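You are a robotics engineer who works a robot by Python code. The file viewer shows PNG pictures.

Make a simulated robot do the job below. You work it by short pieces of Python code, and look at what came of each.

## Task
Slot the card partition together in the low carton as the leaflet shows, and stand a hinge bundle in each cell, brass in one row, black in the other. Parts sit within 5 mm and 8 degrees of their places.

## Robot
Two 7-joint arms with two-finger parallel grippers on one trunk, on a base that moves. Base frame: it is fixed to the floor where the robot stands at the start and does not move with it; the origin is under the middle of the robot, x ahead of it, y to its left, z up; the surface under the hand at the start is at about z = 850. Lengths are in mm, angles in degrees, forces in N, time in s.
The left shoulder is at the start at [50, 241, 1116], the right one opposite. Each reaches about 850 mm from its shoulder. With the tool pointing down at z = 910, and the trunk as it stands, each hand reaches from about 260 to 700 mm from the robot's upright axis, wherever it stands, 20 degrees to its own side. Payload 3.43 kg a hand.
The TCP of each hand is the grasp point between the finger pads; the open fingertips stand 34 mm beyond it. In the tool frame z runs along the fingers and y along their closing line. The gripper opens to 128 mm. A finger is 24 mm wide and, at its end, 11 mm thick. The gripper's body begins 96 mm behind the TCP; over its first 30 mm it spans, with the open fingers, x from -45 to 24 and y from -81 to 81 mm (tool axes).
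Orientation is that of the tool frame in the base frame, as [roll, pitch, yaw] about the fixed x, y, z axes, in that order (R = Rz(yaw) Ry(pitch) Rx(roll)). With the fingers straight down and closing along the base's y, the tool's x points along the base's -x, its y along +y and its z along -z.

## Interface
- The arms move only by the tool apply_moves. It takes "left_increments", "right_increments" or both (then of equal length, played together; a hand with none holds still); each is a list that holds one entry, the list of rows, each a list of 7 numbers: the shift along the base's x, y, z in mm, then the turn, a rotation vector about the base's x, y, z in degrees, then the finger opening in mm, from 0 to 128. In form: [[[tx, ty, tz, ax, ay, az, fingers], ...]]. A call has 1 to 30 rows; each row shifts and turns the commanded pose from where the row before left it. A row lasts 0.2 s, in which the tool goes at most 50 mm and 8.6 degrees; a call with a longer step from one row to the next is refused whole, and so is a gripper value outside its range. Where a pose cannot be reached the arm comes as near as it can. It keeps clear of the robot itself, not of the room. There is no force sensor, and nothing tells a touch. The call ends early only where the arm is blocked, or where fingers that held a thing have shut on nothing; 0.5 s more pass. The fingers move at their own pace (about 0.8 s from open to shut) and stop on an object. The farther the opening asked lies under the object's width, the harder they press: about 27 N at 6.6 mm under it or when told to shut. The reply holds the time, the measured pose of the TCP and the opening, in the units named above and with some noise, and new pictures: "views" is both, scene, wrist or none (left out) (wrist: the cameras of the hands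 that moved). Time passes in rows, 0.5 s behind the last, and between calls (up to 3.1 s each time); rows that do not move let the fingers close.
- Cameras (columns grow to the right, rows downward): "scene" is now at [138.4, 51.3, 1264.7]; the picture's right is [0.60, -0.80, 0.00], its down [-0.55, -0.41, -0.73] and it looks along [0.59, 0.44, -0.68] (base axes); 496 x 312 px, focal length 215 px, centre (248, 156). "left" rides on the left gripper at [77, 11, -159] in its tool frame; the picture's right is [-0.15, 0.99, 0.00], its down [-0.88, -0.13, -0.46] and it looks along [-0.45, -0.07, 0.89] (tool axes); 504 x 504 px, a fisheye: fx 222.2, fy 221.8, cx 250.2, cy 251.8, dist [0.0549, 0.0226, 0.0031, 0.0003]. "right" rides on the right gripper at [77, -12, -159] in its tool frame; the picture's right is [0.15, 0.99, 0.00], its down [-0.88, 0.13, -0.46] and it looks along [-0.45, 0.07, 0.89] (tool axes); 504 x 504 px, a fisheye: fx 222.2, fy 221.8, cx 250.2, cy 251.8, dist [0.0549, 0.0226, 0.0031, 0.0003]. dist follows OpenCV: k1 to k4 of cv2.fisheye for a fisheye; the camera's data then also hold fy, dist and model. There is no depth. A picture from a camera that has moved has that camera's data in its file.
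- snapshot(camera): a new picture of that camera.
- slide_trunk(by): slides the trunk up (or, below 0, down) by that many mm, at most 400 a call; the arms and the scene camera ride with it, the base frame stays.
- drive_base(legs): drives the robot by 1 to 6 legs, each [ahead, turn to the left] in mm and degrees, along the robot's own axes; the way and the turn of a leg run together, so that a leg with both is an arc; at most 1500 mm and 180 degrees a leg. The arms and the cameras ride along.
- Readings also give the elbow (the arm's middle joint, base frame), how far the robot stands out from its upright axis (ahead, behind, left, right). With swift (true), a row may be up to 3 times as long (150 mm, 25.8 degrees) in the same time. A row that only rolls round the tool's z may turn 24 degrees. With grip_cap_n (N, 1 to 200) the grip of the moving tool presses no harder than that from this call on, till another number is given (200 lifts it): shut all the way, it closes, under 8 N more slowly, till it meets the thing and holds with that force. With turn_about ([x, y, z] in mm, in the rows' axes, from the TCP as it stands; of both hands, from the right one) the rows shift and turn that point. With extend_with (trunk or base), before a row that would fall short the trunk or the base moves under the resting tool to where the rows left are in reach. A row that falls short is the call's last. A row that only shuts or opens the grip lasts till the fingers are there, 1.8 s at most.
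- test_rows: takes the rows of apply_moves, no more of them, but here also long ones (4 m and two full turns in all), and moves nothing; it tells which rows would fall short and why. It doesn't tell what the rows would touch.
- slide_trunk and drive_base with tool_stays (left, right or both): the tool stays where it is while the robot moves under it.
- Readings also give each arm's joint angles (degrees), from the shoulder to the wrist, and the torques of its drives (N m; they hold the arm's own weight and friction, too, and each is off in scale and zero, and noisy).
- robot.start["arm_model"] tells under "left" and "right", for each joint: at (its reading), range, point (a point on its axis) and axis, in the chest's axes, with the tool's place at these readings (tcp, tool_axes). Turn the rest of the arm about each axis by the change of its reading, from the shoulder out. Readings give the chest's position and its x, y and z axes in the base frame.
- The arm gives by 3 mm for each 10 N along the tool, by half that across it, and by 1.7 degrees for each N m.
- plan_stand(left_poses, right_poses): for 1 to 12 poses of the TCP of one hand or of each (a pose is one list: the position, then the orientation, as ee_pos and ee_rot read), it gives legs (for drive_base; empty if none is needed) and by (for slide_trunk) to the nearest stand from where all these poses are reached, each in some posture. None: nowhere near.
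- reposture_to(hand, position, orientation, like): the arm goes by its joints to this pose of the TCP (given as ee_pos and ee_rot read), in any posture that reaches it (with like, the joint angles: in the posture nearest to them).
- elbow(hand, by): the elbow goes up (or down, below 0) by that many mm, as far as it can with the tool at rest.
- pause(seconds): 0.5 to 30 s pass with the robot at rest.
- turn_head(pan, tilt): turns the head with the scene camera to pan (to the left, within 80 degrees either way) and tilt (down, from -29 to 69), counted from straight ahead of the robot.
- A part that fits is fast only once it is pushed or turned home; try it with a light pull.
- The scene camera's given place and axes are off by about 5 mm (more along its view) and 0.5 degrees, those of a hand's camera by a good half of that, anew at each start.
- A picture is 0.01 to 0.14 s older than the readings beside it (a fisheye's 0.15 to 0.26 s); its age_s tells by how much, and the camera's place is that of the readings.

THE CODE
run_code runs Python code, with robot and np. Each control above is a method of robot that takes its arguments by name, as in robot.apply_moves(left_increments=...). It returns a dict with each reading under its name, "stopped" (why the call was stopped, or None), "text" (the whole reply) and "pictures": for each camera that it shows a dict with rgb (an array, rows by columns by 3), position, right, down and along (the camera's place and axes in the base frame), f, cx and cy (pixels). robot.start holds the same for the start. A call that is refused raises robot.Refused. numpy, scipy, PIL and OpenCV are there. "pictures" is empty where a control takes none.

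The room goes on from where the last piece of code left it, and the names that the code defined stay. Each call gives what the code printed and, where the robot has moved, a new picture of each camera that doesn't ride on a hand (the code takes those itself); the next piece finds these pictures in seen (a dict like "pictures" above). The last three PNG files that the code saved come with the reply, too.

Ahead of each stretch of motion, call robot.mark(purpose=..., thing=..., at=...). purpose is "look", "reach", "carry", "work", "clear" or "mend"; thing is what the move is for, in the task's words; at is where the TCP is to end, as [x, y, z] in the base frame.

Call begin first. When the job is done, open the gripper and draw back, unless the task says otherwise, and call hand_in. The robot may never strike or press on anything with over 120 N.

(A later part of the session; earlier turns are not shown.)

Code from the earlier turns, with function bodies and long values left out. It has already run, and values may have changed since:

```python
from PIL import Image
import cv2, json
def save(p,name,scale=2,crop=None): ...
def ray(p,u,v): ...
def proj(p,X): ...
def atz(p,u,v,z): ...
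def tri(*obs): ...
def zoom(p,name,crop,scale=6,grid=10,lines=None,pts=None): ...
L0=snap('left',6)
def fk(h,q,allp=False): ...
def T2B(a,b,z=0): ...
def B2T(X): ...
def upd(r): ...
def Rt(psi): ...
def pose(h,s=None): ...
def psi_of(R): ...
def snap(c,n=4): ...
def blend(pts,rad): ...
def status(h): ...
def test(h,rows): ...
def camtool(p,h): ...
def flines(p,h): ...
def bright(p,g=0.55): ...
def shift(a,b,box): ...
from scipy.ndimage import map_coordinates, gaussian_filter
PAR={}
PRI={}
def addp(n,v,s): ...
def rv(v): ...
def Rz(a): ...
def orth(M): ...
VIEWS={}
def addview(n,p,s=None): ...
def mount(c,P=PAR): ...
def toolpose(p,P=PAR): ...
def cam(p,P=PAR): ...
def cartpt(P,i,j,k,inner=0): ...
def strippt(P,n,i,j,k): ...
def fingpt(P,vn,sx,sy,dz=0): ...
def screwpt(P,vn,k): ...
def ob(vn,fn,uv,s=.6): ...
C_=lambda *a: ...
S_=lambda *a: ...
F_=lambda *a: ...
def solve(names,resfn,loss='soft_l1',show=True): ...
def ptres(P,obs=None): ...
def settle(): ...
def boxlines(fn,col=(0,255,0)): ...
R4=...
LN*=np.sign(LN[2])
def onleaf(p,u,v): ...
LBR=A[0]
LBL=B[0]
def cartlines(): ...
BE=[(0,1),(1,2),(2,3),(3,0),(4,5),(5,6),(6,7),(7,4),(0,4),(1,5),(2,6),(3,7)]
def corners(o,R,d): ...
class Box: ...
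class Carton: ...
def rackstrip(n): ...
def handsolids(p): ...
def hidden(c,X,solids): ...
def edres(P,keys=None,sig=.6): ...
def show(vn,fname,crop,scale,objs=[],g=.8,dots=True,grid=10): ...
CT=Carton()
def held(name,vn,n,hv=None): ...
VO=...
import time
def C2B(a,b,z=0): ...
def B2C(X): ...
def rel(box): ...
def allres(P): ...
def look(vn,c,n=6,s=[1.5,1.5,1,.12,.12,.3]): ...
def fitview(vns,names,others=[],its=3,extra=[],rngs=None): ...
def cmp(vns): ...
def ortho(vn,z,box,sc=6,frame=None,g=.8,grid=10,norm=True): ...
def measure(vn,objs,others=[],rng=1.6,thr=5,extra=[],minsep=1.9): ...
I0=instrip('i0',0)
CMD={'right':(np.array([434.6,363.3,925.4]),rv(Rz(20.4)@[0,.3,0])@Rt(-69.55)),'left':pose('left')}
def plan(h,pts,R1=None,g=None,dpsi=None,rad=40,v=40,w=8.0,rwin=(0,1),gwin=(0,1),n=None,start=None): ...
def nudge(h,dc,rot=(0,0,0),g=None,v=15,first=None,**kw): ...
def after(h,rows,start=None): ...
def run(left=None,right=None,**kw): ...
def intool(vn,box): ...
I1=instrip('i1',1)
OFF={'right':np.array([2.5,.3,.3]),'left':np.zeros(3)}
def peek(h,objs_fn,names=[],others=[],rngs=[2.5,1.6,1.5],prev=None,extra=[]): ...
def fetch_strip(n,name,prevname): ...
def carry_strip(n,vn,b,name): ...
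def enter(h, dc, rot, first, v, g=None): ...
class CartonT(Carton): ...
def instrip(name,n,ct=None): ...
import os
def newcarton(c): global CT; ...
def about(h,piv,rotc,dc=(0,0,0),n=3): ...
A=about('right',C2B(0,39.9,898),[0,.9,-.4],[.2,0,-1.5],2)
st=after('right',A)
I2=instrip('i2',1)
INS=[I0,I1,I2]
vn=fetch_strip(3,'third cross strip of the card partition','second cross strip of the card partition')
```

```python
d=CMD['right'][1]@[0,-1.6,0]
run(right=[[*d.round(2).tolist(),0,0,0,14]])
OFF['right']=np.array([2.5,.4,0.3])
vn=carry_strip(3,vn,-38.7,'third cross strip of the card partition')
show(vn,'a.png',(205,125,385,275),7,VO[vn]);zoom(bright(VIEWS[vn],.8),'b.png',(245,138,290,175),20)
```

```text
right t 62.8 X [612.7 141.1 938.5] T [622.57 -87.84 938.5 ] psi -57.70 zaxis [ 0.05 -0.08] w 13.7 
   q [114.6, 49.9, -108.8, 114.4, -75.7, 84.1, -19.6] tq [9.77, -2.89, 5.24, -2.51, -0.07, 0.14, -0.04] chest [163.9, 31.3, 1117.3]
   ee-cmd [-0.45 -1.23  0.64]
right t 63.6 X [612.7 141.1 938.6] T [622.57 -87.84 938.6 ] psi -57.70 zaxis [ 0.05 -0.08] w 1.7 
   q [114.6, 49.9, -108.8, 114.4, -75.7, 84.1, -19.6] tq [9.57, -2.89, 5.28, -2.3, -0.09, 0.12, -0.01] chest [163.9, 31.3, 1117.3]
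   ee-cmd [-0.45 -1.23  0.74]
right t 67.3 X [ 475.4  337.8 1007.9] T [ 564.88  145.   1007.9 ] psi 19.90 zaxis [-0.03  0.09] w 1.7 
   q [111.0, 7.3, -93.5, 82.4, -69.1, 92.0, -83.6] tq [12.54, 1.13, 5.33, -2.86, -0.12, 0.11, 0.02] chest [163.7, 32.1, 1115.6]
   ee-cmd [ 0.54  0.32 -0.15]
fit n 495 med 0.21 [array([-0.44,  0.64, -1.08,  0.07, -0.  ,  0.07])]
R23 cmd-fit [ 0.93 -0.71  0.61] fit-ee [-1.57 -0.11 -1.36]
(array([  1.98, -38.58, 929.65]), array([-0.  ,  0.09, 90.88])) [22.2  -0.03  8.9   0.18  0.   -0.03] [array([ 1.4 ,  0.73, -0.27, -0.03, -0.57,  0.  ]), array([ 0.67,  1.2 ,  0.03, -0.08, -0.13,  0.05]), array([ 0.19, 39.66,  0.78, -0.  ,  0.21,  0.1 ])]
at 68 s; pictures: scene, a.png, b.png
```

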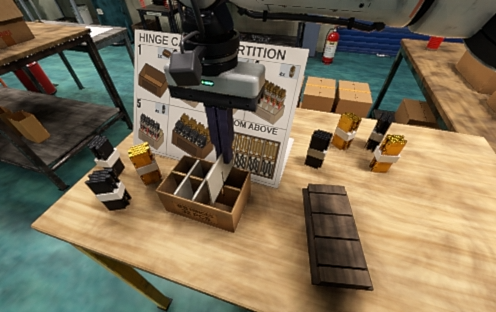

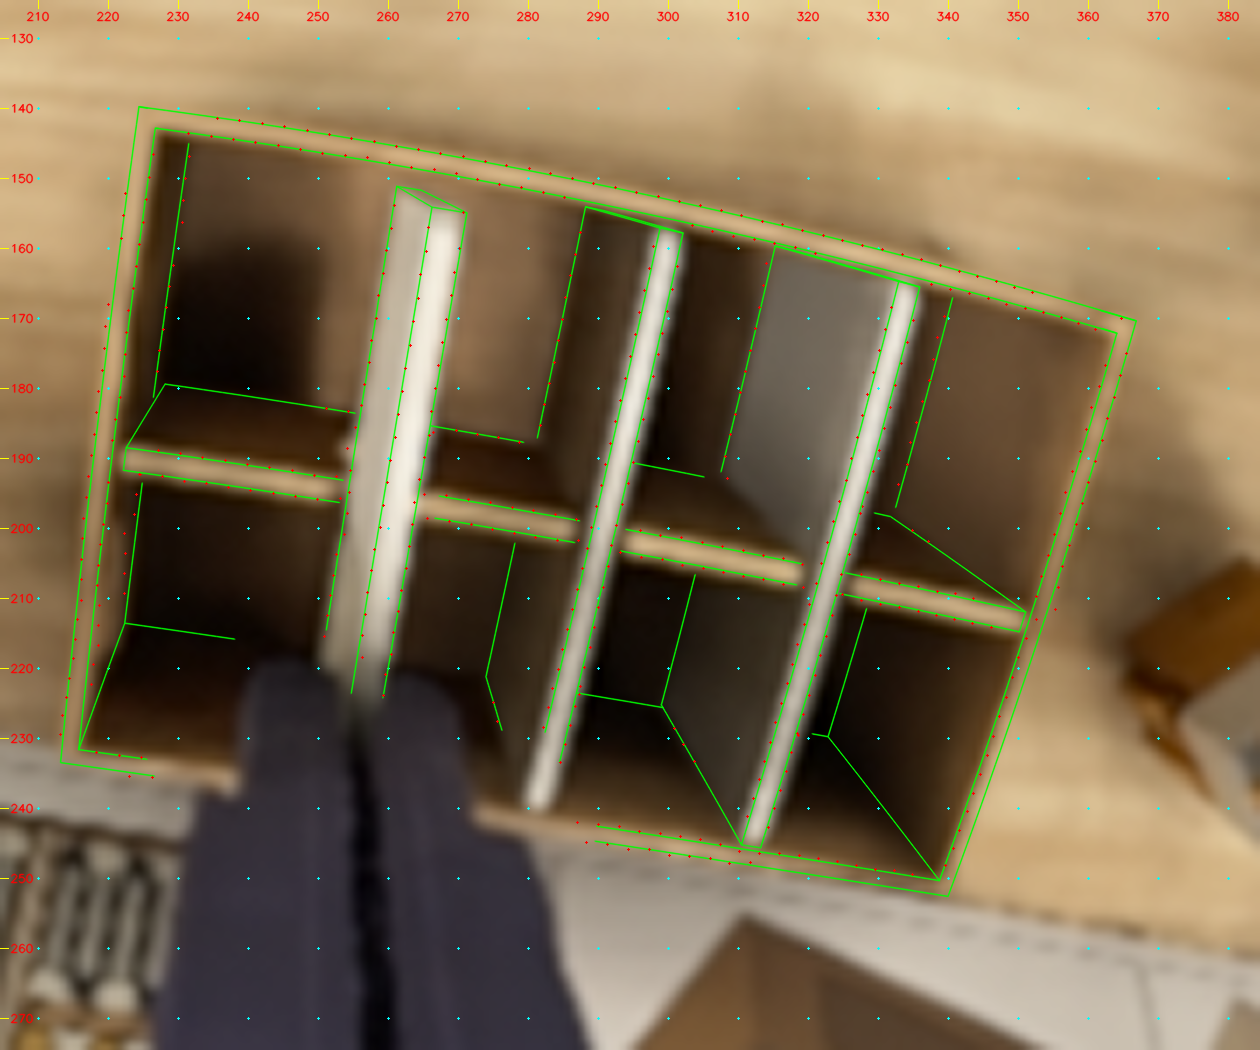

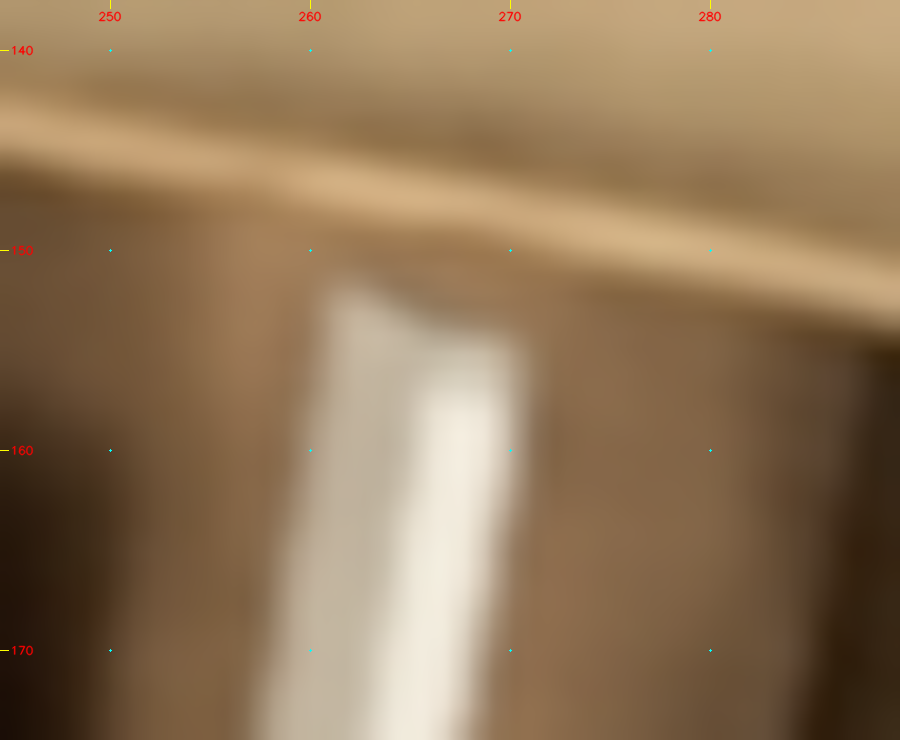

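```python
run(right=nudge('right',[-1.8,0,-2.2],rot=[0,0,-.6],n=2))
vn=peek('right',lambda v:[CT]+INS+[held('h3',v,1)]);print(rel(held('h3',vn,1)))
zoom(bright(VIEWS[vn],.8),'b.png',(245,138,290,175),12)
```

```text
right t 68.8 X [ 471.5  338.4 1006.2] T [ 561.45  146.95 1006.2 ] psi 19.30 zaxis [-0.09 -0.03] w 1.7 
   q [110.9, 7.3, -93.6, 82.9, -69.3, 91.7, -82.6] tq [12.45, 1.17, 5.3, -3.08, -0.03, 0.2, -0.06] chest [163.7, 32.0, 1115.6]
   ee-cmd [-1.66  1.5   0.35]
fit n 490 med 0.22 [array([ 0.2 , -0.56, -1.74, -0.06,  0.03,  0.03])]
R24 cmd-fit [ 0.94 -0.82  0.98] fit-ee [ 0.52 -0.68 -1.63]
(array([  0.18, -38.29, 927.09]), array([ 0.  ,  0.12, 90.37]))
at 69 s; pictures: scene, b.png
```

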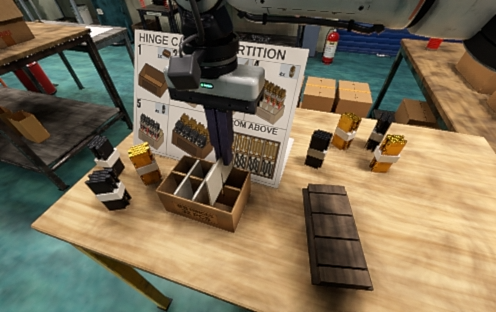

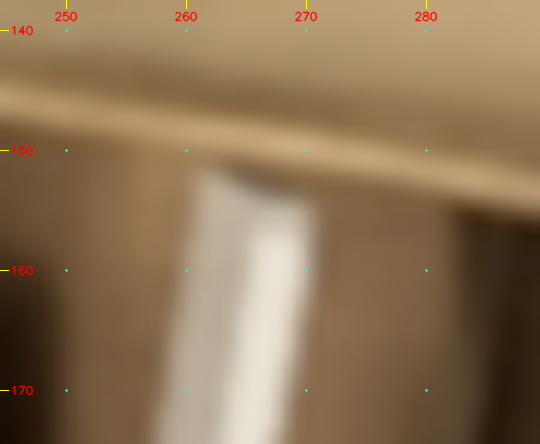

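```python
def zrows(steps,g,lat=(0,0),lat_from=0):
    d=Rz(PAR[CT.name][2])@np.array([lat[0],lat[1],0.])/(len(steps)-lat_from)
    return [[float(d[0])*(i>=lat_from),float(d[1])*(i>=lat_from),-float(s),0,0,0,g] for i,s in enumerate(steps)]
robot.mark(purpose='work',thing='third cross strip, slotted into the long strip',at=C2B(22,-38.6,932).round(1).tolist())
run(right=zrows([1,1.5,2,3,5,7,6,4],0,(0.4,0),4))
vn=peek('right',lambda v:[CT]+INS+[held('h3',v,1)]);print(rel(held('h3',vn,1)))
show(vn,'a.png',(205,125,385,275),6,VO[vn])
```

```text
right t 71.2 X [472.3 336.7 977. ] T [561.59 145.08 977.  ] psi 19.30 zaxis [-0.  0.] w 1.7 
   q [108.3, 7.7, -95.3, 85.2, -71.6, 88.9, -81.5] tq [12.0, 0.9, 5.32, -2.37, -0.14, 0.07, 0.0] chest [163.7, 32.0, 1115.6]
   ee-cmd [-1.24 -0.33  0.65]
fit n 493 med 0.17 [array([ 0.76, -1.19, -0.02, -0.06, -0.01,  0.08])]
R25 cmd-fit [ 1.98 -0.17  0.82] fit-ee [-0.64  0.6  -1.57]
(array([ -0.61, -38.63, 897.75]), array([-0.04,  0.15, 90.37]))
at 72 s; pictures: scene, a.png
```

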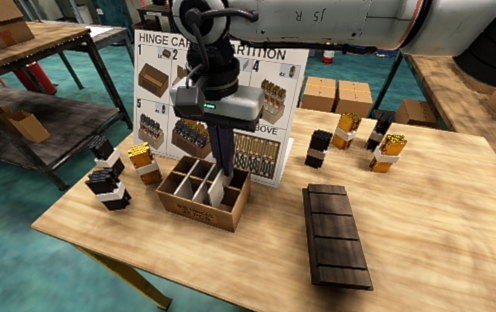

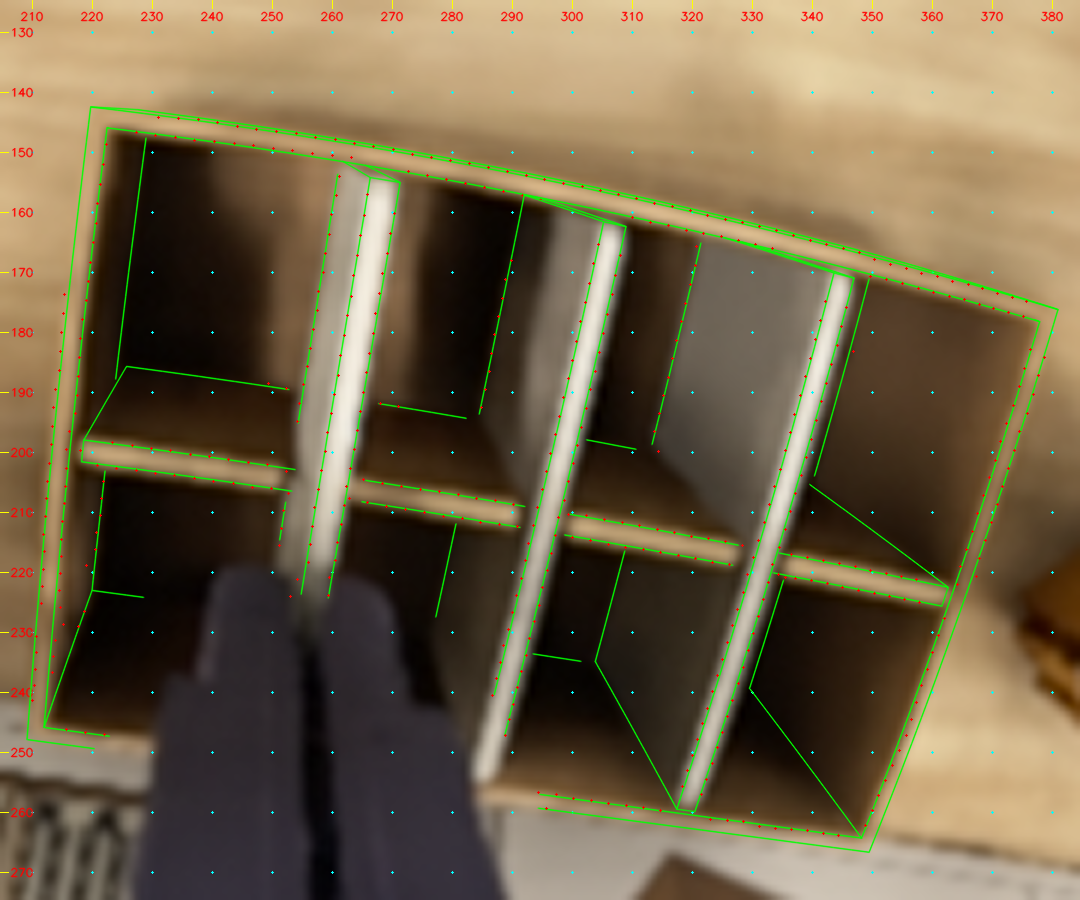

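```python
run(right=nudge('right',[1.3,0.1,-4],rot=[0,0,-.3],n=2)+zrows([3,4,5,6,7,6,5,2.5,1],0))
addp('i3',[0.5,-38.6,0,0,0,0],[1.5,1.5,2,1.5,1.5,1]);I3=instrip('i3',1);INS=[I0,I1,I2,I3];PRI['i2'][1][2]=.4
vn=peek('right',lambda v:[CT]+INS,['i0','i1','i2','i3']);print(rel(held('h3',vn,1)),[PAR[o.name] for o in INS])
show(vn,'a.png',(185,120,415,305),6,VO[vn])
```

```text
right t 74.1 X [474.8 338.3 934.9] T [564.5  145.68 934.9 ] psi 19.30 zaxis [-0.03  0.09] w 1.7 
   q [104.4, 7.9, -97.9, 86.7, -75.3, 85.0, -80.7] tq [10.98, -0.33, 4.59, -2.49, -0.12, 0.11, -0.05] chest [163.6, 31.9, 1115.7]
   ee-cmd [0.06 0.75 2.05]
fit n 602 med 0.15 [array([-1.13, -0.29, -1.36, -0.04,  0.05, -0.42])]
R26 cmd-fit [ 2.29 -0.41 -0.54] fit-ee [-2.35 -0.44 -1.51]
(array([  0.42, -37.98, 855.63]), array([ 0.02,  0.15, 89.91])) [array([ 0.84,  0.33, -0.25,  0.08, -0.19,  0.  ]), array([0.36, 0.94, 0.03, 0.01, 0.12, 0.14]), array([ 0.3 , 40.  ,  0.07,  0.09,  0.28,  0.09]), array([  0.6 , -37.85,   0.54,  -0.2 ,  -0.08,   0.09])]
at 75 s; pictures: scene, a.png
```

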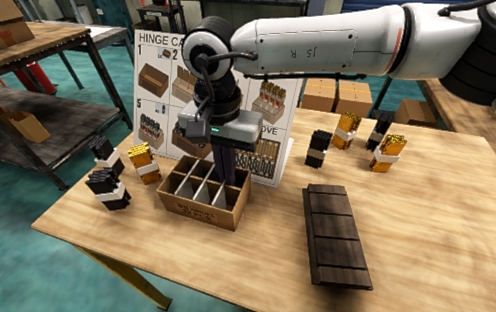

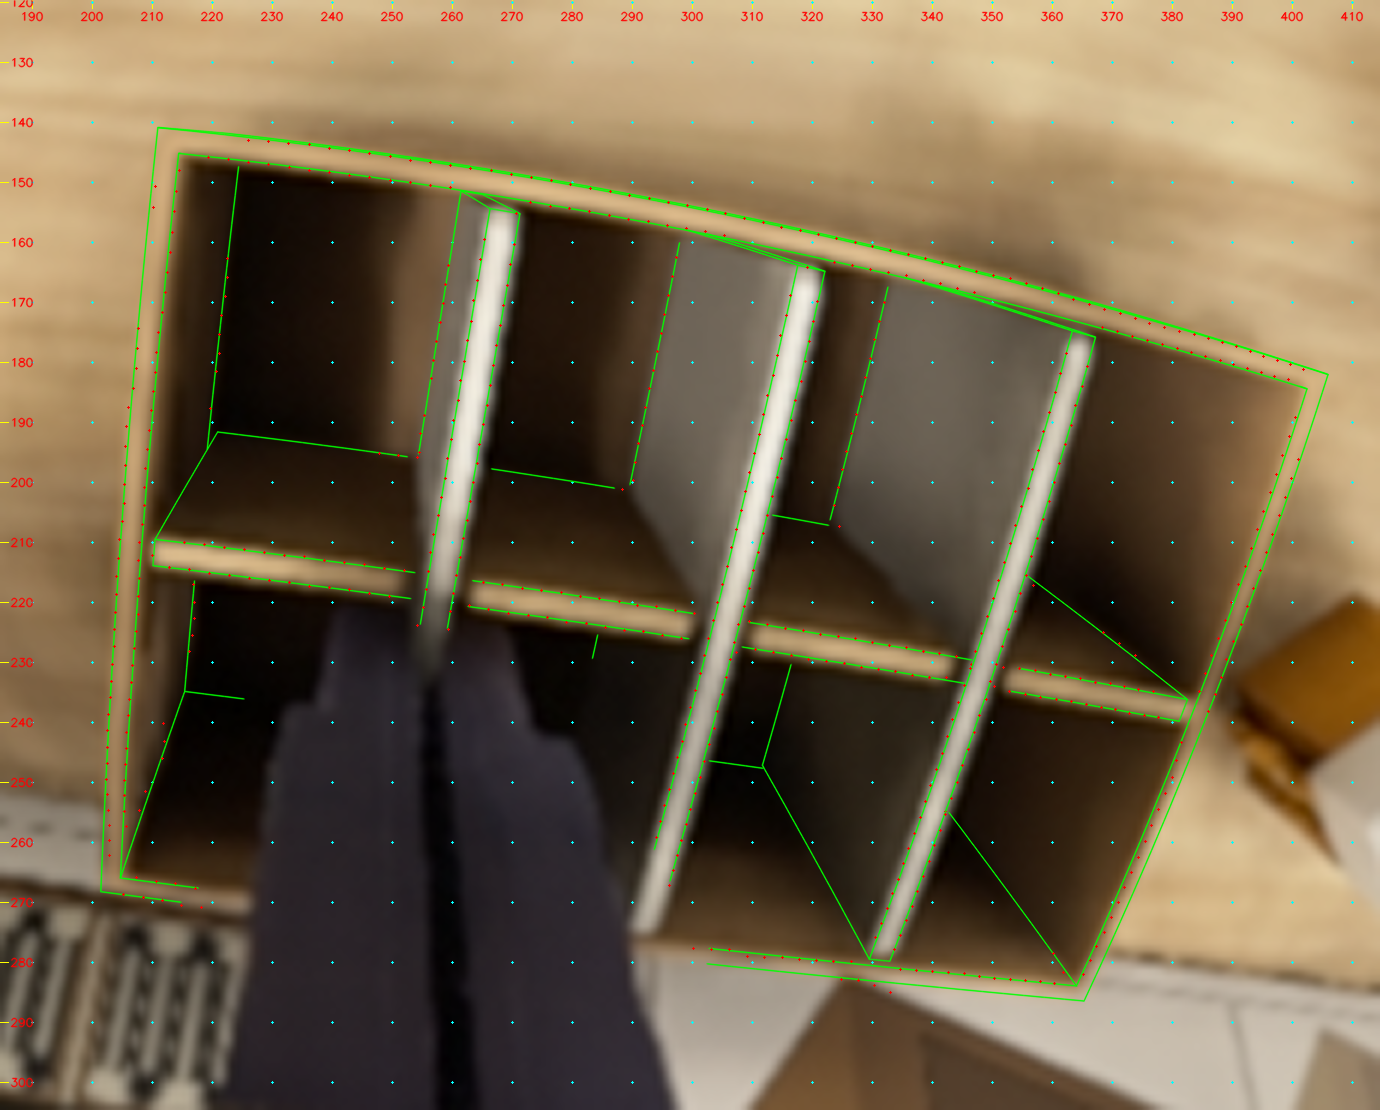

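```python
# rectify the FROM ABOVE drawing
e1=(LBR-LBL);e1[2]=0;e1/=np.linalg.norm(e1);e2=np.cross(LN,e1);e2*=np.sign(e2[2])
def leafrect(vn,box,sc):
    p=VIEWS[vn];c=cam(p);s,t=np.meshgrid(np.arange(box[0],box[1],1/sc),np.arange(box[3],box[2],-1/sc))
    X=LBR+s[...,None]*e1+t[...,None]*e2;uv=proj(c,X.reshape(-1,3)).reshape(*s.shape,2).astype(np.float32)
    return (255*(np.clip(cv2.remap(p['img'].astype(np.float32),uv[...,0],uv[...,1],cv2.INTER_CUBIC),0,255)/255)**.8).astype(np.uint8)
Image.fromarray(np.hstack([leafrect('R8',(-160,-5,10,120),5),leafrect('R22',(-110,-5,10,120),5)])).save('a.png')
ims=[]
for v in ['R5','R6','R8','R17','L0']:
    ims.append(ortho(v,951,(-35,35,-35,35),6,frame=[399,526,0]))
ims.append(ortho('R22',951,(-35,35,-35,35),6,frame=[692,236,0],g=.5))
Image.fromarray(np.vstack([np.hstack(ims[:3]),np.hstack(ims[3:])])).save('b.png')
zoom(bright(VIEWS['R8'],.7),'c.png',(170,0,370,110),7)
```

```text
at 75 s; pictures: a.png, b.png, c.png
```

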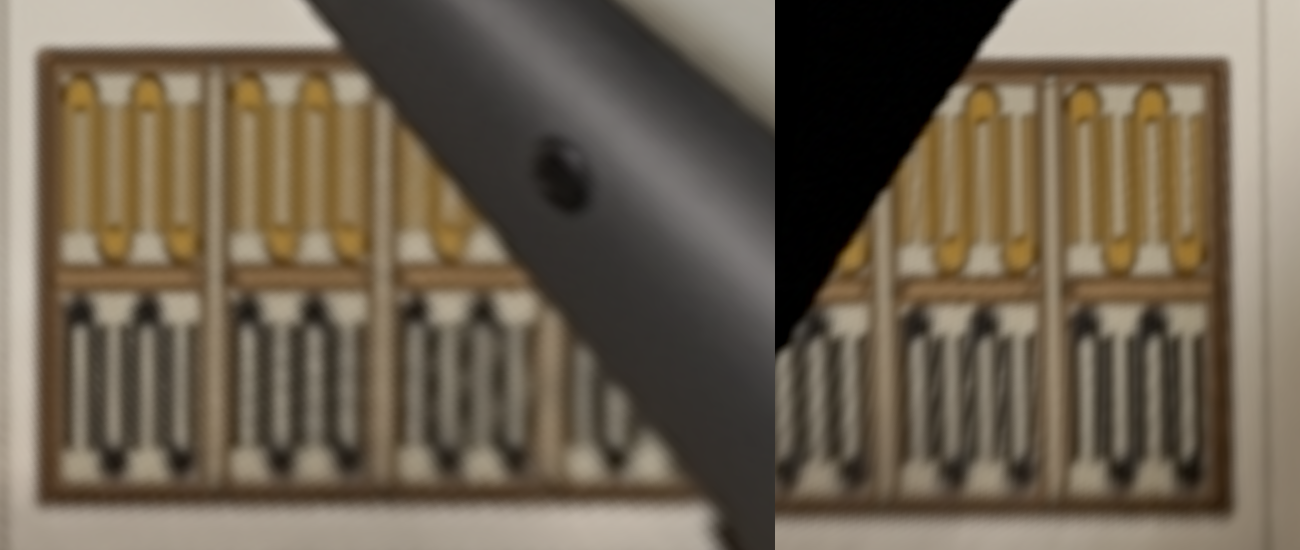

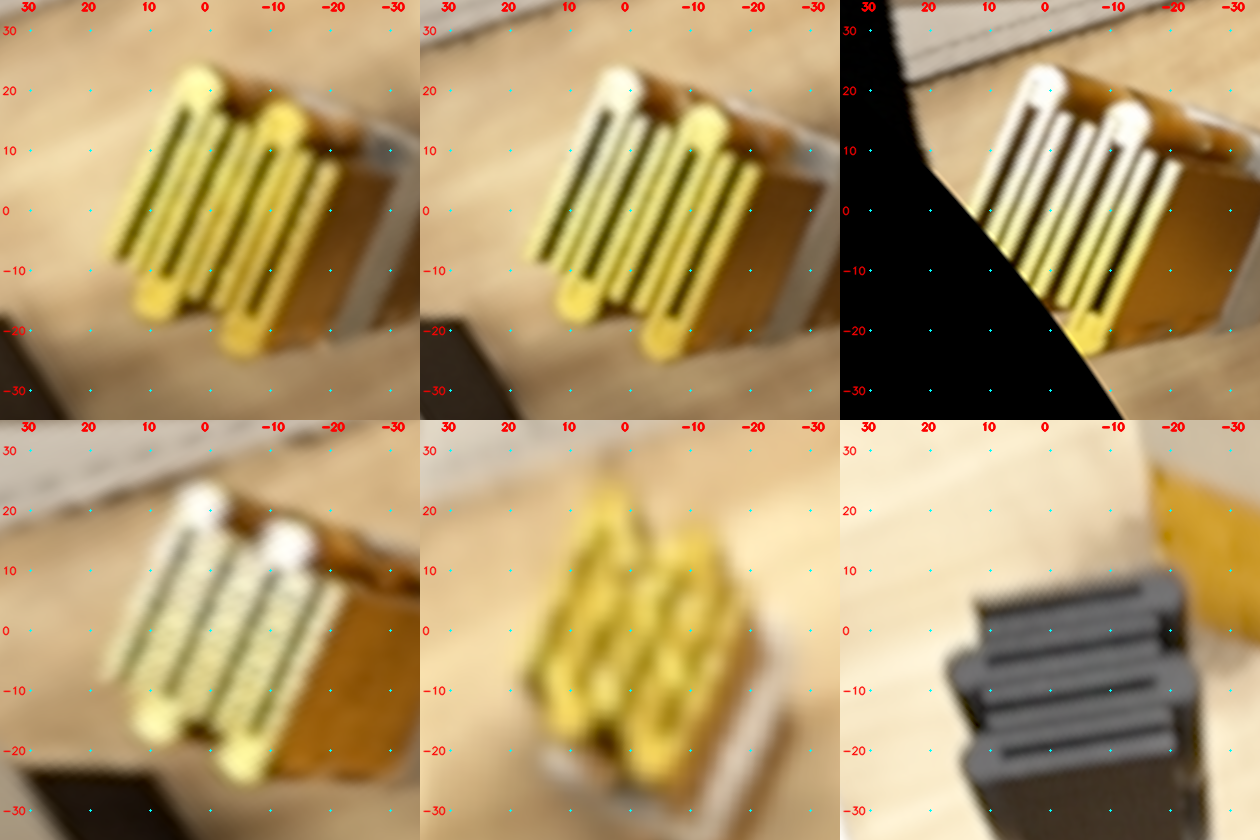

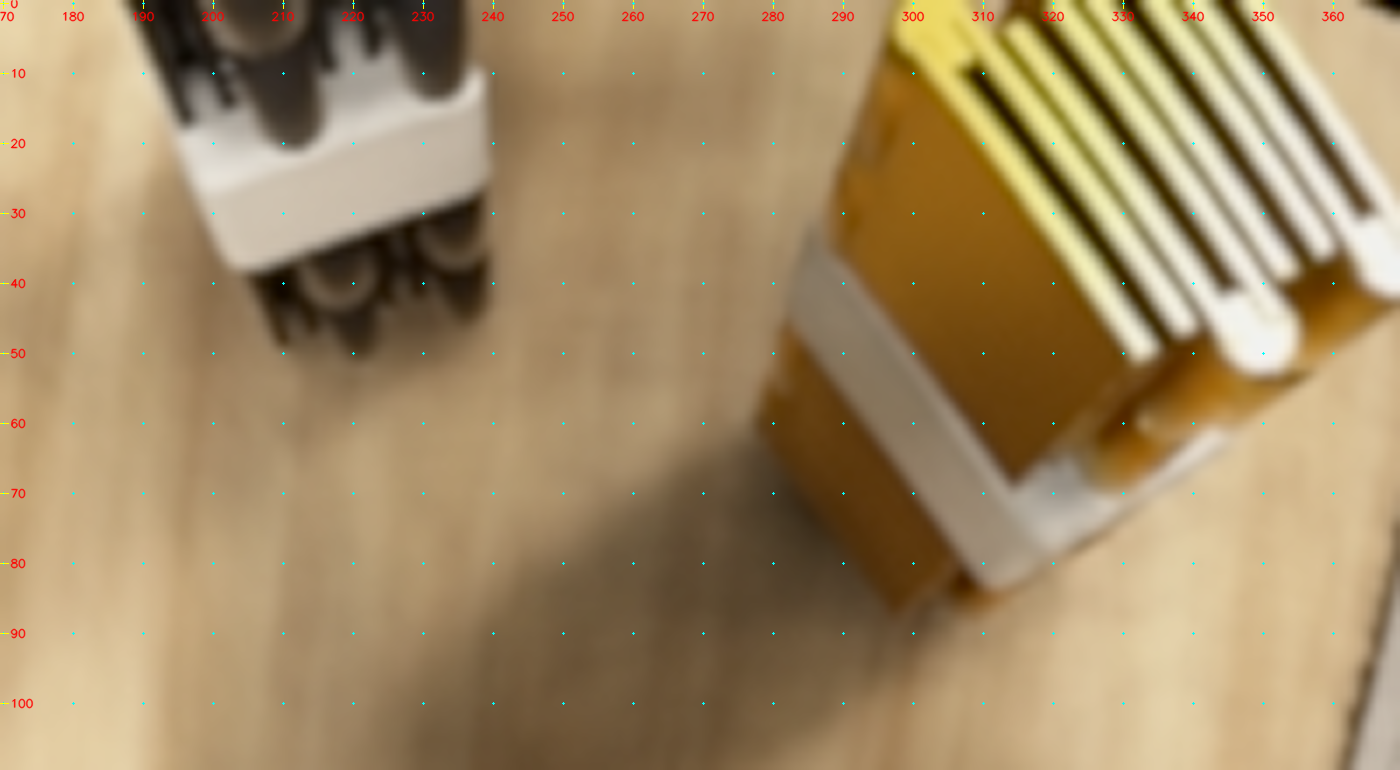

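```python
BD=np.array([7.85,3.6,17.6,15.8,100,41,59,22.3,16.1]) # pitch, radius, knuckle x, leaf end, H, band z0, z1, band half L, half W
def bpolys(D):
    pit,r,kx,le=D[:4];out=[]
    for i in range(4):
        y=(1.5-i)*pit;s=1 if i%2==0 else -1;th=np.linspace(-np.pi/2,np.pi/2,6)
        pl=np.array([(-le,-r)]+[(kx+r*np.cos(t),r*np.sin(t)) for t in th]+[(-le,r)])*s+[0,y]
        sl=np.array([(-le,-1.1),(kx-r,-1.1),(kx-r,1.1),(-le,1.1)])*s+[0,y];out.append((pl,sl))
    L,W=D[7:9];c=1.3
    return out,np.array([(-L+c,-W),(L-c,-W),(L,-W+c),(L,W-c),(L-c,W),(-L+c,W),(-L,W-c),(-L,-W+c)])
SS=5
def brender(c,o,R,D,box):
    hs,band=bpolys(D);cl=(c['position']-o)@R;lab=np.zeros(((box[3]-box[1])*SS,(box[2]-box[0])*SS),np.uint8);Q=[]
    def prisms(pls,z0,z1,ls,lt):
        F=[]
        for pl in pls:
            for a,b in zip(pl,np.roll(pl,-1,0)):
                n=np.array([b[1]-a[1],a[0]-b[0]]);n/=np.hypot(*n)
                if n@(cl[:2]-a)>0: F.append((abs(pl[:,1].mean()-cl[1]),[(*a,z0),(*b,z0),(*b,z1),(*a,z1)],ls+(abs(n[1])>.99)))
        for _,q,l in sorted(F,key=lambda f:-f[0]): Q.append((q,l))
        for pl in pls: Q.append(([(*a,z1) for a in pl],lt))
    prisms([h[0] for h in hs],0,D[5],1,1);prisms([band],D[5],D[6],3,5);prisms([h[0] for h in hs],D[6],D[4],6,8)
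    for h in hs: Q.append(([(*a,D[4]) for a in h[1]],9))
    uv=proj(c,o+np.array(sum([list(q) for q,l in Q],[]))@R.T);uv=np.round(((uv-box[:2]+.5)*SS-.5)*16).astype(np.int32);k=0
    for q,l in Q: cv2.fillConvexPoly(lab,uv[k:k+len(q)],int(l),8,4);k+=len(q)
    return lab
def solidmask(c,sols,box):
    m=np.zeros((box[3]-box[1],box[2]-box[0]),np.uint8)
    for o,R,d in sols:
        Qc=corners(o,R,d);X=np.vstack([Qc[a]+np.linspace(0,1,6)[:,None]*(Qc[b]-Qc[a]) for a,b in BE])
        if ((X-c['position'])@c['along']).min()<10: continue
        cv2.fillConvexPoly(m,cv2.convexHull(np.round(proj(c,X)-box[:2]).astype(np.int32)),1)
    return m>0
def bfit(vns,posefn,x0,sig,occ={},blurs=[2,1.2,.9],pic=None,step=None,margin=4,its=5,mu=None):
    x=np.array(x0,float);sig=np.array(sig,float);step=np.full(len(x),.4) if step is None else np.array(step);mu=np.array(x0 if mu is None else mu,float)
    for bl in blurs:
        V=[]
        for vn in vns:
            p=VIEWS[vn];c=cam(p);o,R,D=posefn(x,vn);uv=proj(c,corners(o,R,(48,36,100)))
            box=np.r_[np.maximum(uv.min(0)-9,0),np.minimum(uv.max(0)+9,p['img'].shape[1::-1])].astype(int)
            if box[2]-box[0]<8 or box[3]-box[1]<8: continue
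            sil=cv2.resize((brender(c,o,R,D,box)>0).astype(np.float32),None,fx=1/SS,fy=1/SS,interpolation=cv2.INTER_AREA)>.3
            m=cv2.dilate(sil.astype(np.uint8),cv2.getStructuringElement(2,(2*margin+1,)*2))>0
            hsd=handsolids(p);m&=~solidmask(c,hsd[:4]+hsd[6:10]+list(occ.get(vn,[])),box)
            U,Vv=np.meshgrid(np.arange(box[0],box[2]),np.arange(box[1],box[3]))
            if p['cam']!='scene':
                m&=np.hypot(U-250,Vv-252)<270;m&=Vv<np.interp(U if p['cam']=='right' else 500-U,[70,100,145,230,320,410,430,440],[290,282,294,305,315,316,345,500])
            im=p['img'] if bl<1 else gaussian_filter(p['img'],[np.sqrt(bl*bl-.81)]*2+[0])
            V.append((vn,c,box,m,im[box[1]:box[3],box[0]:box[2]],(U[m]-U.mean())/30,(Vv[m]-Vv.mean())/30))
        def res(x,out=None):
            rr=[]
            for vn,c,box,m,im,u,v in V:
                lab=brender(c,*posefn(x,vn),box)
                F=np.stack([cv2.GaussianBlur(cv2.resize((lab==l).astype(np.float32),None,fx=1/SS,fy=1/SS,interpolation=cv2.INTER_AREA),(0,0),bl)[m] for l in range(10)],1)
                A=np.c_[F,F[:,:1]*np.c_[u,v,u*u,u*v,v*v],F[:,8:9]*np.c_[u,v]];Y=im[m]
                w=np.linalg.solve(A.T@A+.02*np.eye(A.shape[1]),A.T@Y);rr.append((A@w-Y).ravel())
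                if out is not None: s=np.zeros_like(im);s[m]=A@w;out.append((im,s,lab))
            return np.concatenate(rr)
        for it in range(its):
            r0=res(x);J=np.stack([(res(x+e*step)-res(x-e*step))/(2*step[i]) for i,e in enumerate(np.eye(len(x)))],1)
            w=1/(1+(r0/15)**2)/40**2;Hs=(J*w[:,None]).T@J+np.diag(1/sig**2)
            dx=-np.linalg.solve(Hs,(J*w[:,None]).T@r0+(x-mu)/sig**2);x+=dx*1.2
            if np.abs(dx/step).max()<.08: break
    if pic:
        out=[];r0=res(x,out);T=[]
        for im,s,lab in out:
            a=cv2.resize((255*(np.clip(im,0,255)/255)**.6).astype(np.uint8),None,fx=SS,fy=SS,interpolation=cv2.INTER_CUBIC);b=a.copy()
            for mm in [lab>0,(lab>=3)&(lab<=4),lab>=8]: cv2.drawContours(b,cv2.findContours(mm.astype(np.uint8),cv2.RETR_EXTERNAL,cv2.CHAIN_APPROX_NONE)[0],-1,(0,255,0),1)
            T.append(np.vstack([a,b]) if len(out)>2 else np.hstack([a,b]))
        hh=max(t.shape[0] for t in T);Image.fromarray(np.hstack([np.pad(t,((0,hh-t.shape[0]),(0,4),(0,0))) for t in T])).save(pic)
    print('bfit',x,'+-',np.sqrt(np.diag(np.linalg.inv(Hs))),'rms %.1f'%r0.std());return x
ZT=PAR['ztab'][0]
ontable=lambda x,vn:(np.array([x[0],x[1],ZT]),Rz(x[2]),BD)
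t0=time.time()
x=bfit(['R5','R6','R17','R19'],lambda x,vn:(np.array([x[0],x[1],ZT]),Rz(x[2]),x[3:]),np.r_[399,524,-23,BD],[5,5,10,.3,.3,1,1,3,4,4,1,1],pic='a.png',step=[.4,.4,1,.15,.2,.3,.3,.5,.7,.7,.3,.3]);print(time.time()-t0)
```

```text
bfit [398.54 524.87 -23.73   7.84   3.31  17.93  14.75  98.66  36.82  61.18
  21.14  15.4 ] +- [0.03 0.05 0.07 0.01 0.02 0.04 0.06 0.08 0.52 0.35 0.09 0.18] rms 14.4
4.886603355407715
at 75 s; pictures: a.png
```

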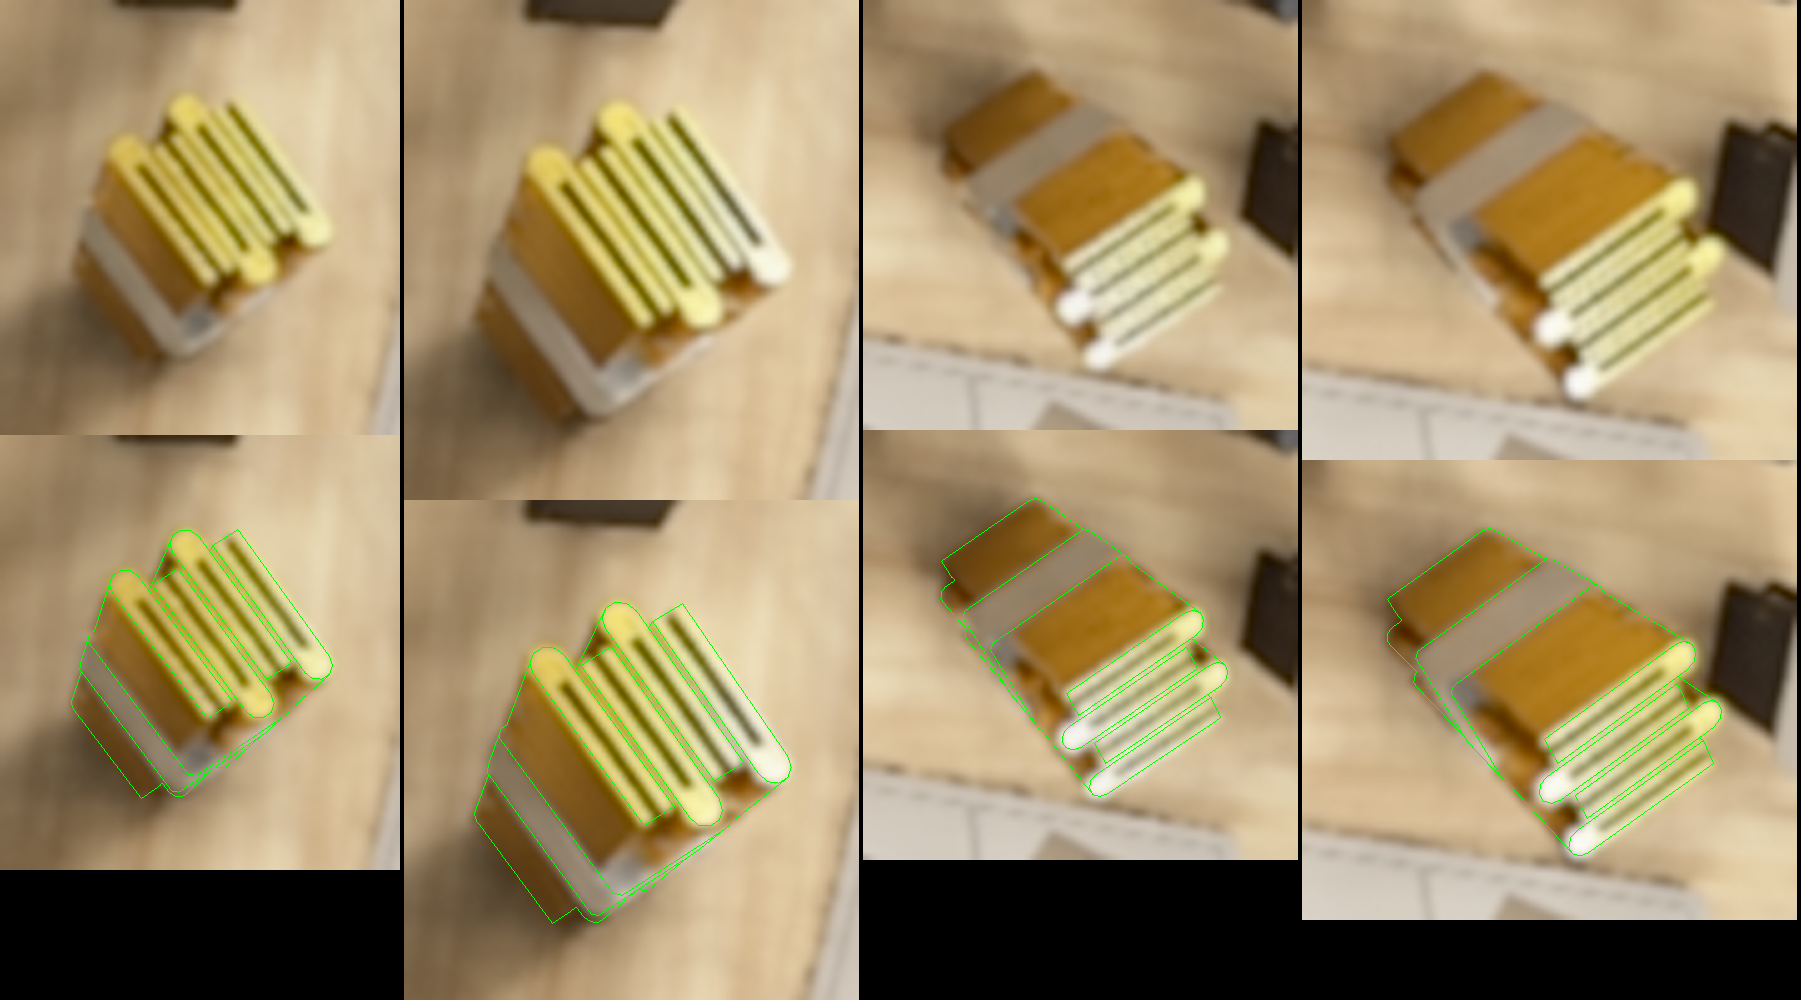

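```python
BD=np.array([7.84,3.35,17.9,14.8,98.8,37.5,61.2,21.5,15.6]);BP={'Y1':x[:3].copy()}
def bsolid(x,m=2): return (np.array([x[0],x[1],ZT]),Rz(x[2]),(44+m,32+m,100))
def yawscan(vns,xy,ys=range(0,180,30)):
    pass
cL=cam(L0)
for a,b in [((283,167),(297,149.5)),((350.5,162.5),(362.5,180))]:
    d=atz(cL,*b,950)-atz(cL,*a,950);print(np.degrees(np.arctan2(d[1],d[0])))
c4=cam(R4)
for a,b in [((431.5,285.5),(446.5,276.5))]:
    d=atz(c4,*b,950)-atz(c4,*a,950);print('brassA',np.degrees(np.arctan2(d[1],d[0])))
d=atz(c4,363,279,851)-atz(c4,355.5,291.5,851);print('brassB',np.degrees(np.arctan2(d[1],d[0])))
d=atz(c4,407,299,912)-atz(c4,397,309,912);print('blackA',np.degrees(np.arctan2(d[1],d[0])))
c6=cam(VIEWS['S7'])
print(atz(c6,351,116,950),atz(c6,396,138,950),atz(c6,386,115,950))
zoom(bright(VIEWS['S7'],.7),'a.png',(295,100,415,180),10)
```

```text
135.34929949790435
35.538144788451596
brassA 72.23193863294667
brassB 115.25622569290888
blackA 100.34127338358837
[800.76 204.92 950.  ] [776.97  94.64 950.  ] [859.59 135.74 950.  ]
at 75 s; pictures: a.png
```

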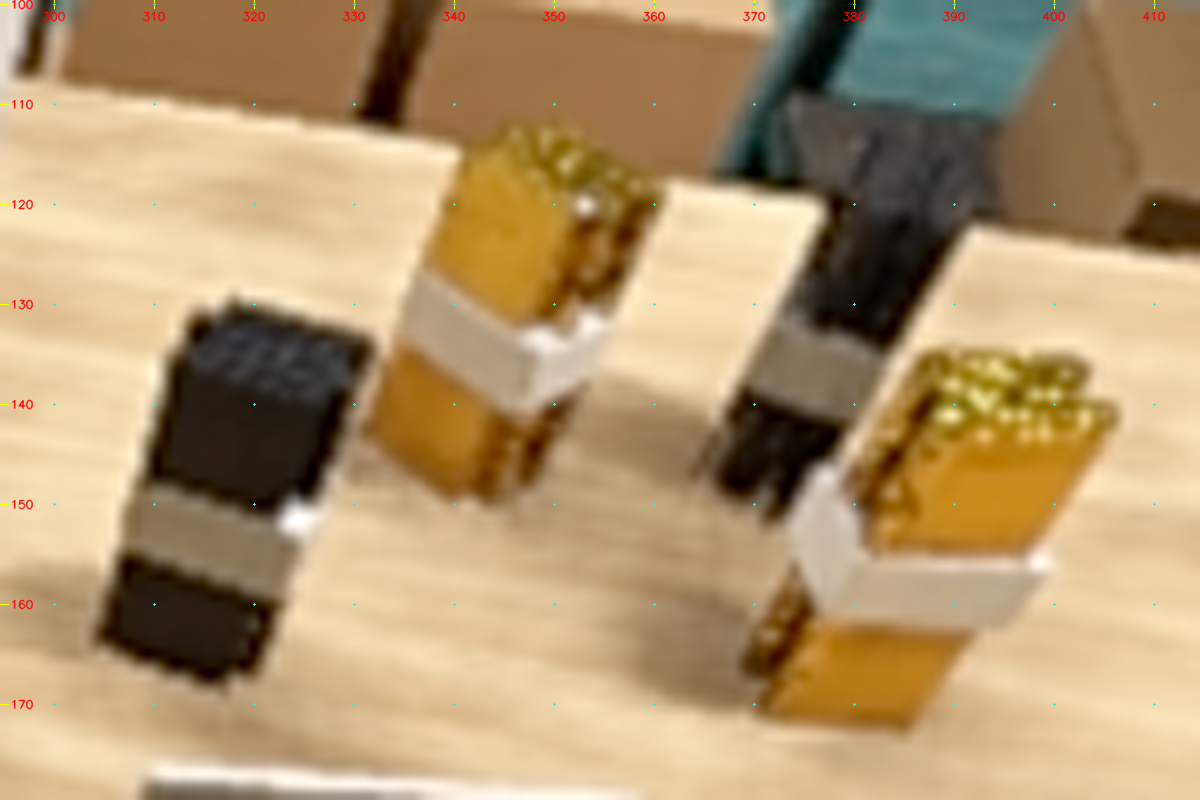

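```python
BP.update(K1=np.array([309,518,135.]),K2=np.array([355,620,35.]),K3=np.array([685,231,98.]),Y2=np.array([800,205,72.]),Y3=np.array([777,95,115.]),K4=np.array([855,135,8.]))
def occs(n,vns):
    out={}
    for v in vns:
        c=cam(VIEWS[v])['position'];out[v]=[bsolid(b) for k,b in BP.items() if k!=n and np.hypot(*(b[:2]-c[:2]))<np.hypot(*(BP[n][:2]-c[:2]))]
    return out
T=[]
for n,vs in [('K1',['R5','L0','S7']),('K2',['R5','L0','S7']),('K3',['R22','R4','S7']),('Y2',['R16','R4','S7']),('Y3',['R4','S7','S1']),('K4',['R4','S7','S0'])]:
    BP[n]=bfit(vs,ontable,BP[n],[8,8,20],occs(n,vs),pic='t.png',step=[.6,.6,2]);im=np.array(Image.open('t.png'));T.append(im);print(n,B2T([*BP[n][:2],0]))
os.remove('t.png')
def grid(T,nc,f=1):
    hh=max(t.shape[0] for t in T);ww=max(t.shape[1] for t in T);T=[np.pad(t,((0,hh-t.shape[0]),(0,ww-t.shape[1]),(0,0))) for t in T]
    while len(T)%nc: T.append(T[0]*0)
    return cv2.resize(np.vstack([np.hstack(T[i:i+nc]) for i in range(0,len(T),nc)]),None,fx=f,fy=f,interpolation=cv2.INTER_AREA)
Image.fromarray(grid(T[:4],2,.8)).save('a.png');Image.fromarray(grid(T[4:],2)).save('b.png')
```

```text
bfit [310.85 518.89 137.46] +- [0.05 0.05 0.16] rms 20.2
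K1 [476.16 373.02   0.  ]
bfit [356.21 619.54  30.48] +- [0.06 0.06 0.24] rms 15.2
K2 [554.58 450.74   0.  ]
bfit [685.81 232.52  98.96] +- [0.04 0.03 0.14] rms 13.1
K3 [723.59 -28.69   0.  ]
bfit [798.54 205.5   70.24] +- [0.12 0.05 0.27] rms 22.5
Y2 [819.14 -94.32   0.  ]
bfit [772.79  94.16 117.37] +- [0.18 0.1  0.52] rms 24.8
Y3 [ 755.2  -189.04    0.  ]
bfit [848.34 132.4    1.63] +- [0.28 0.12 0.42] rms 25.7
K4 [ 839.44 -180.42    0.  ]
at 75 s; pictures: b.png
```

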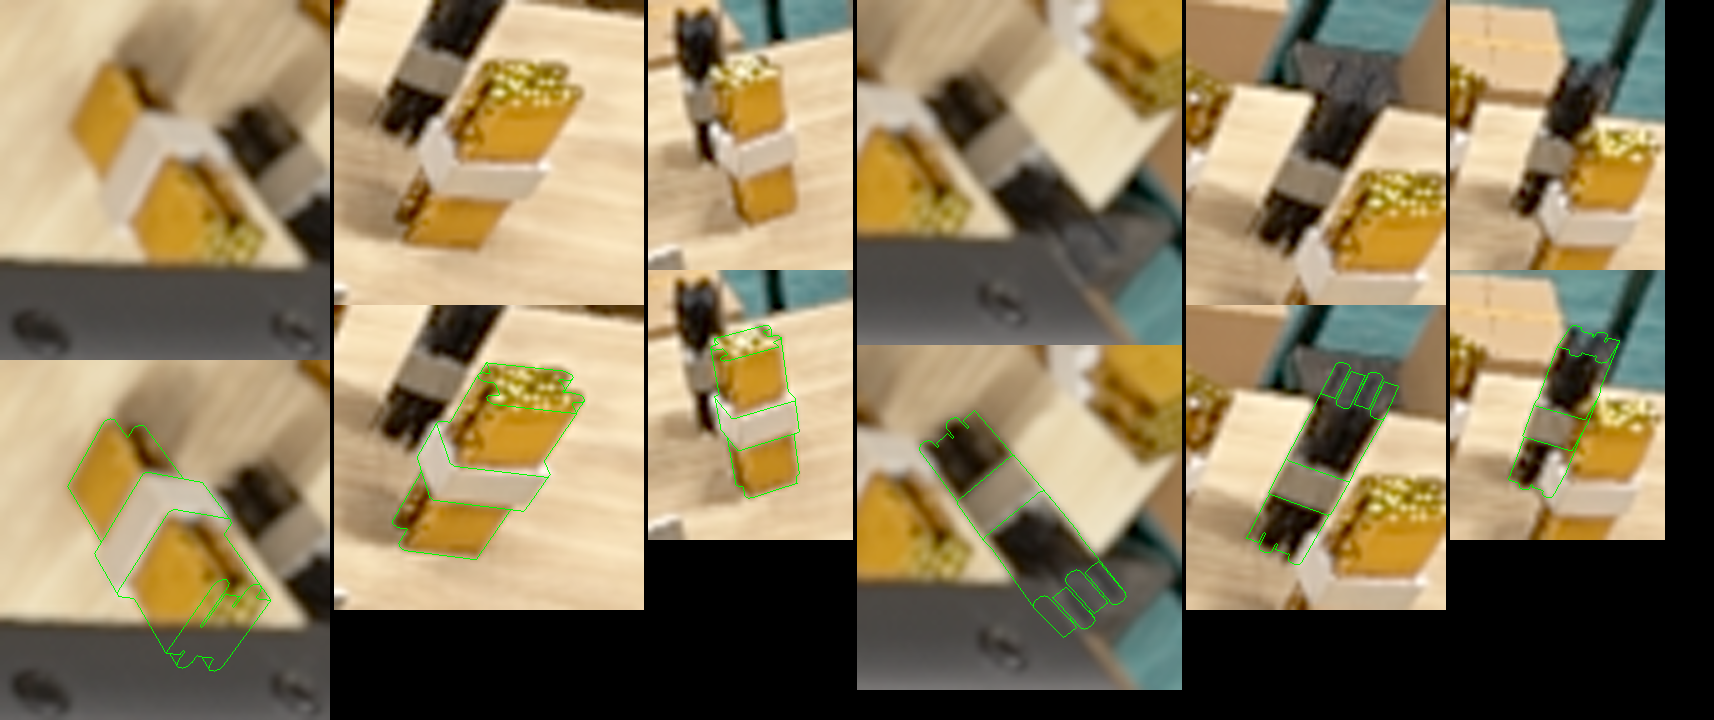

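```python
X=CMD['right'][0]
robot.mark(purpose='clear',thing='third cross strip of the card partition',at=[round(X[0],1),round(X[1],1),1040])
run(right=[[0,0,0,0,0,0,16]])
OFF['right']=np.array([2.3,-.2,.2])
tg=np.r_[BP['Y2'][:2],1015]+OFF['right'];ps=BP['Y2'][2]-180
rows=plan('right',[[X[0],X[1],1045],T2B(640,-25,1045),[tg[0],tg[1],1045],tg],Rt(ps),g=52,dpsi=ps-psi_of(CMD['right'][1]),rad=[50,70,28],v=34,w=8.4,rwin=(.12,.98),gwin=(.4,.8))
test('right',rows)
robot.mark(purpose='reach',thing='brass hinge bundle',at=[*BP['Y2'][:2].round(1).tolist(),960])
r=run(right=rows)
vn=peek('right',lambda v:[]);save(VIEWS[vn],'a.png',2)
```

```text
right t 75.6 X [474.8 337.2 932.9] T [564.11 144.65 932.9 ] psi 19.30 zaxis [-0.03  0.09] w 15.7 
   q [104.4, 7.9, -98.0, 86.8, -75.4, 84.9, -80.7] tq [12.62, 0.32, 5.52, -2.28, -0.07, 0.14, -0.02] chest [163.7, 32.0, 1115.6]
   ee-cmd [ 0.06 -0.35  0.05]
20 rows: every row is in reach
right t 80.1 X [ 800.   205.9 1014.8] T [ 820.65  -94.47 1014.8 ] psi -110.30 zaxis [ 0.28 -0.1 ] w 52.7 
   q [113.2, 30.6, -110.7, 55.0, -69.3, 94.6, -6.6] tq [14.57, -2.1, 4.08, -2.67, -0.19, 0.02, 0.03] chest [164.5, 31.1, 1117.6]
   ee-cmd [-0.84  0.6  -0.4 ]
R27 cmd-fit [ 2.17 -0.15  0.4 ] fit-ee [-1.13 -0.45 -0.1 ]
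at 81 s; pictures: scene, a.png
```

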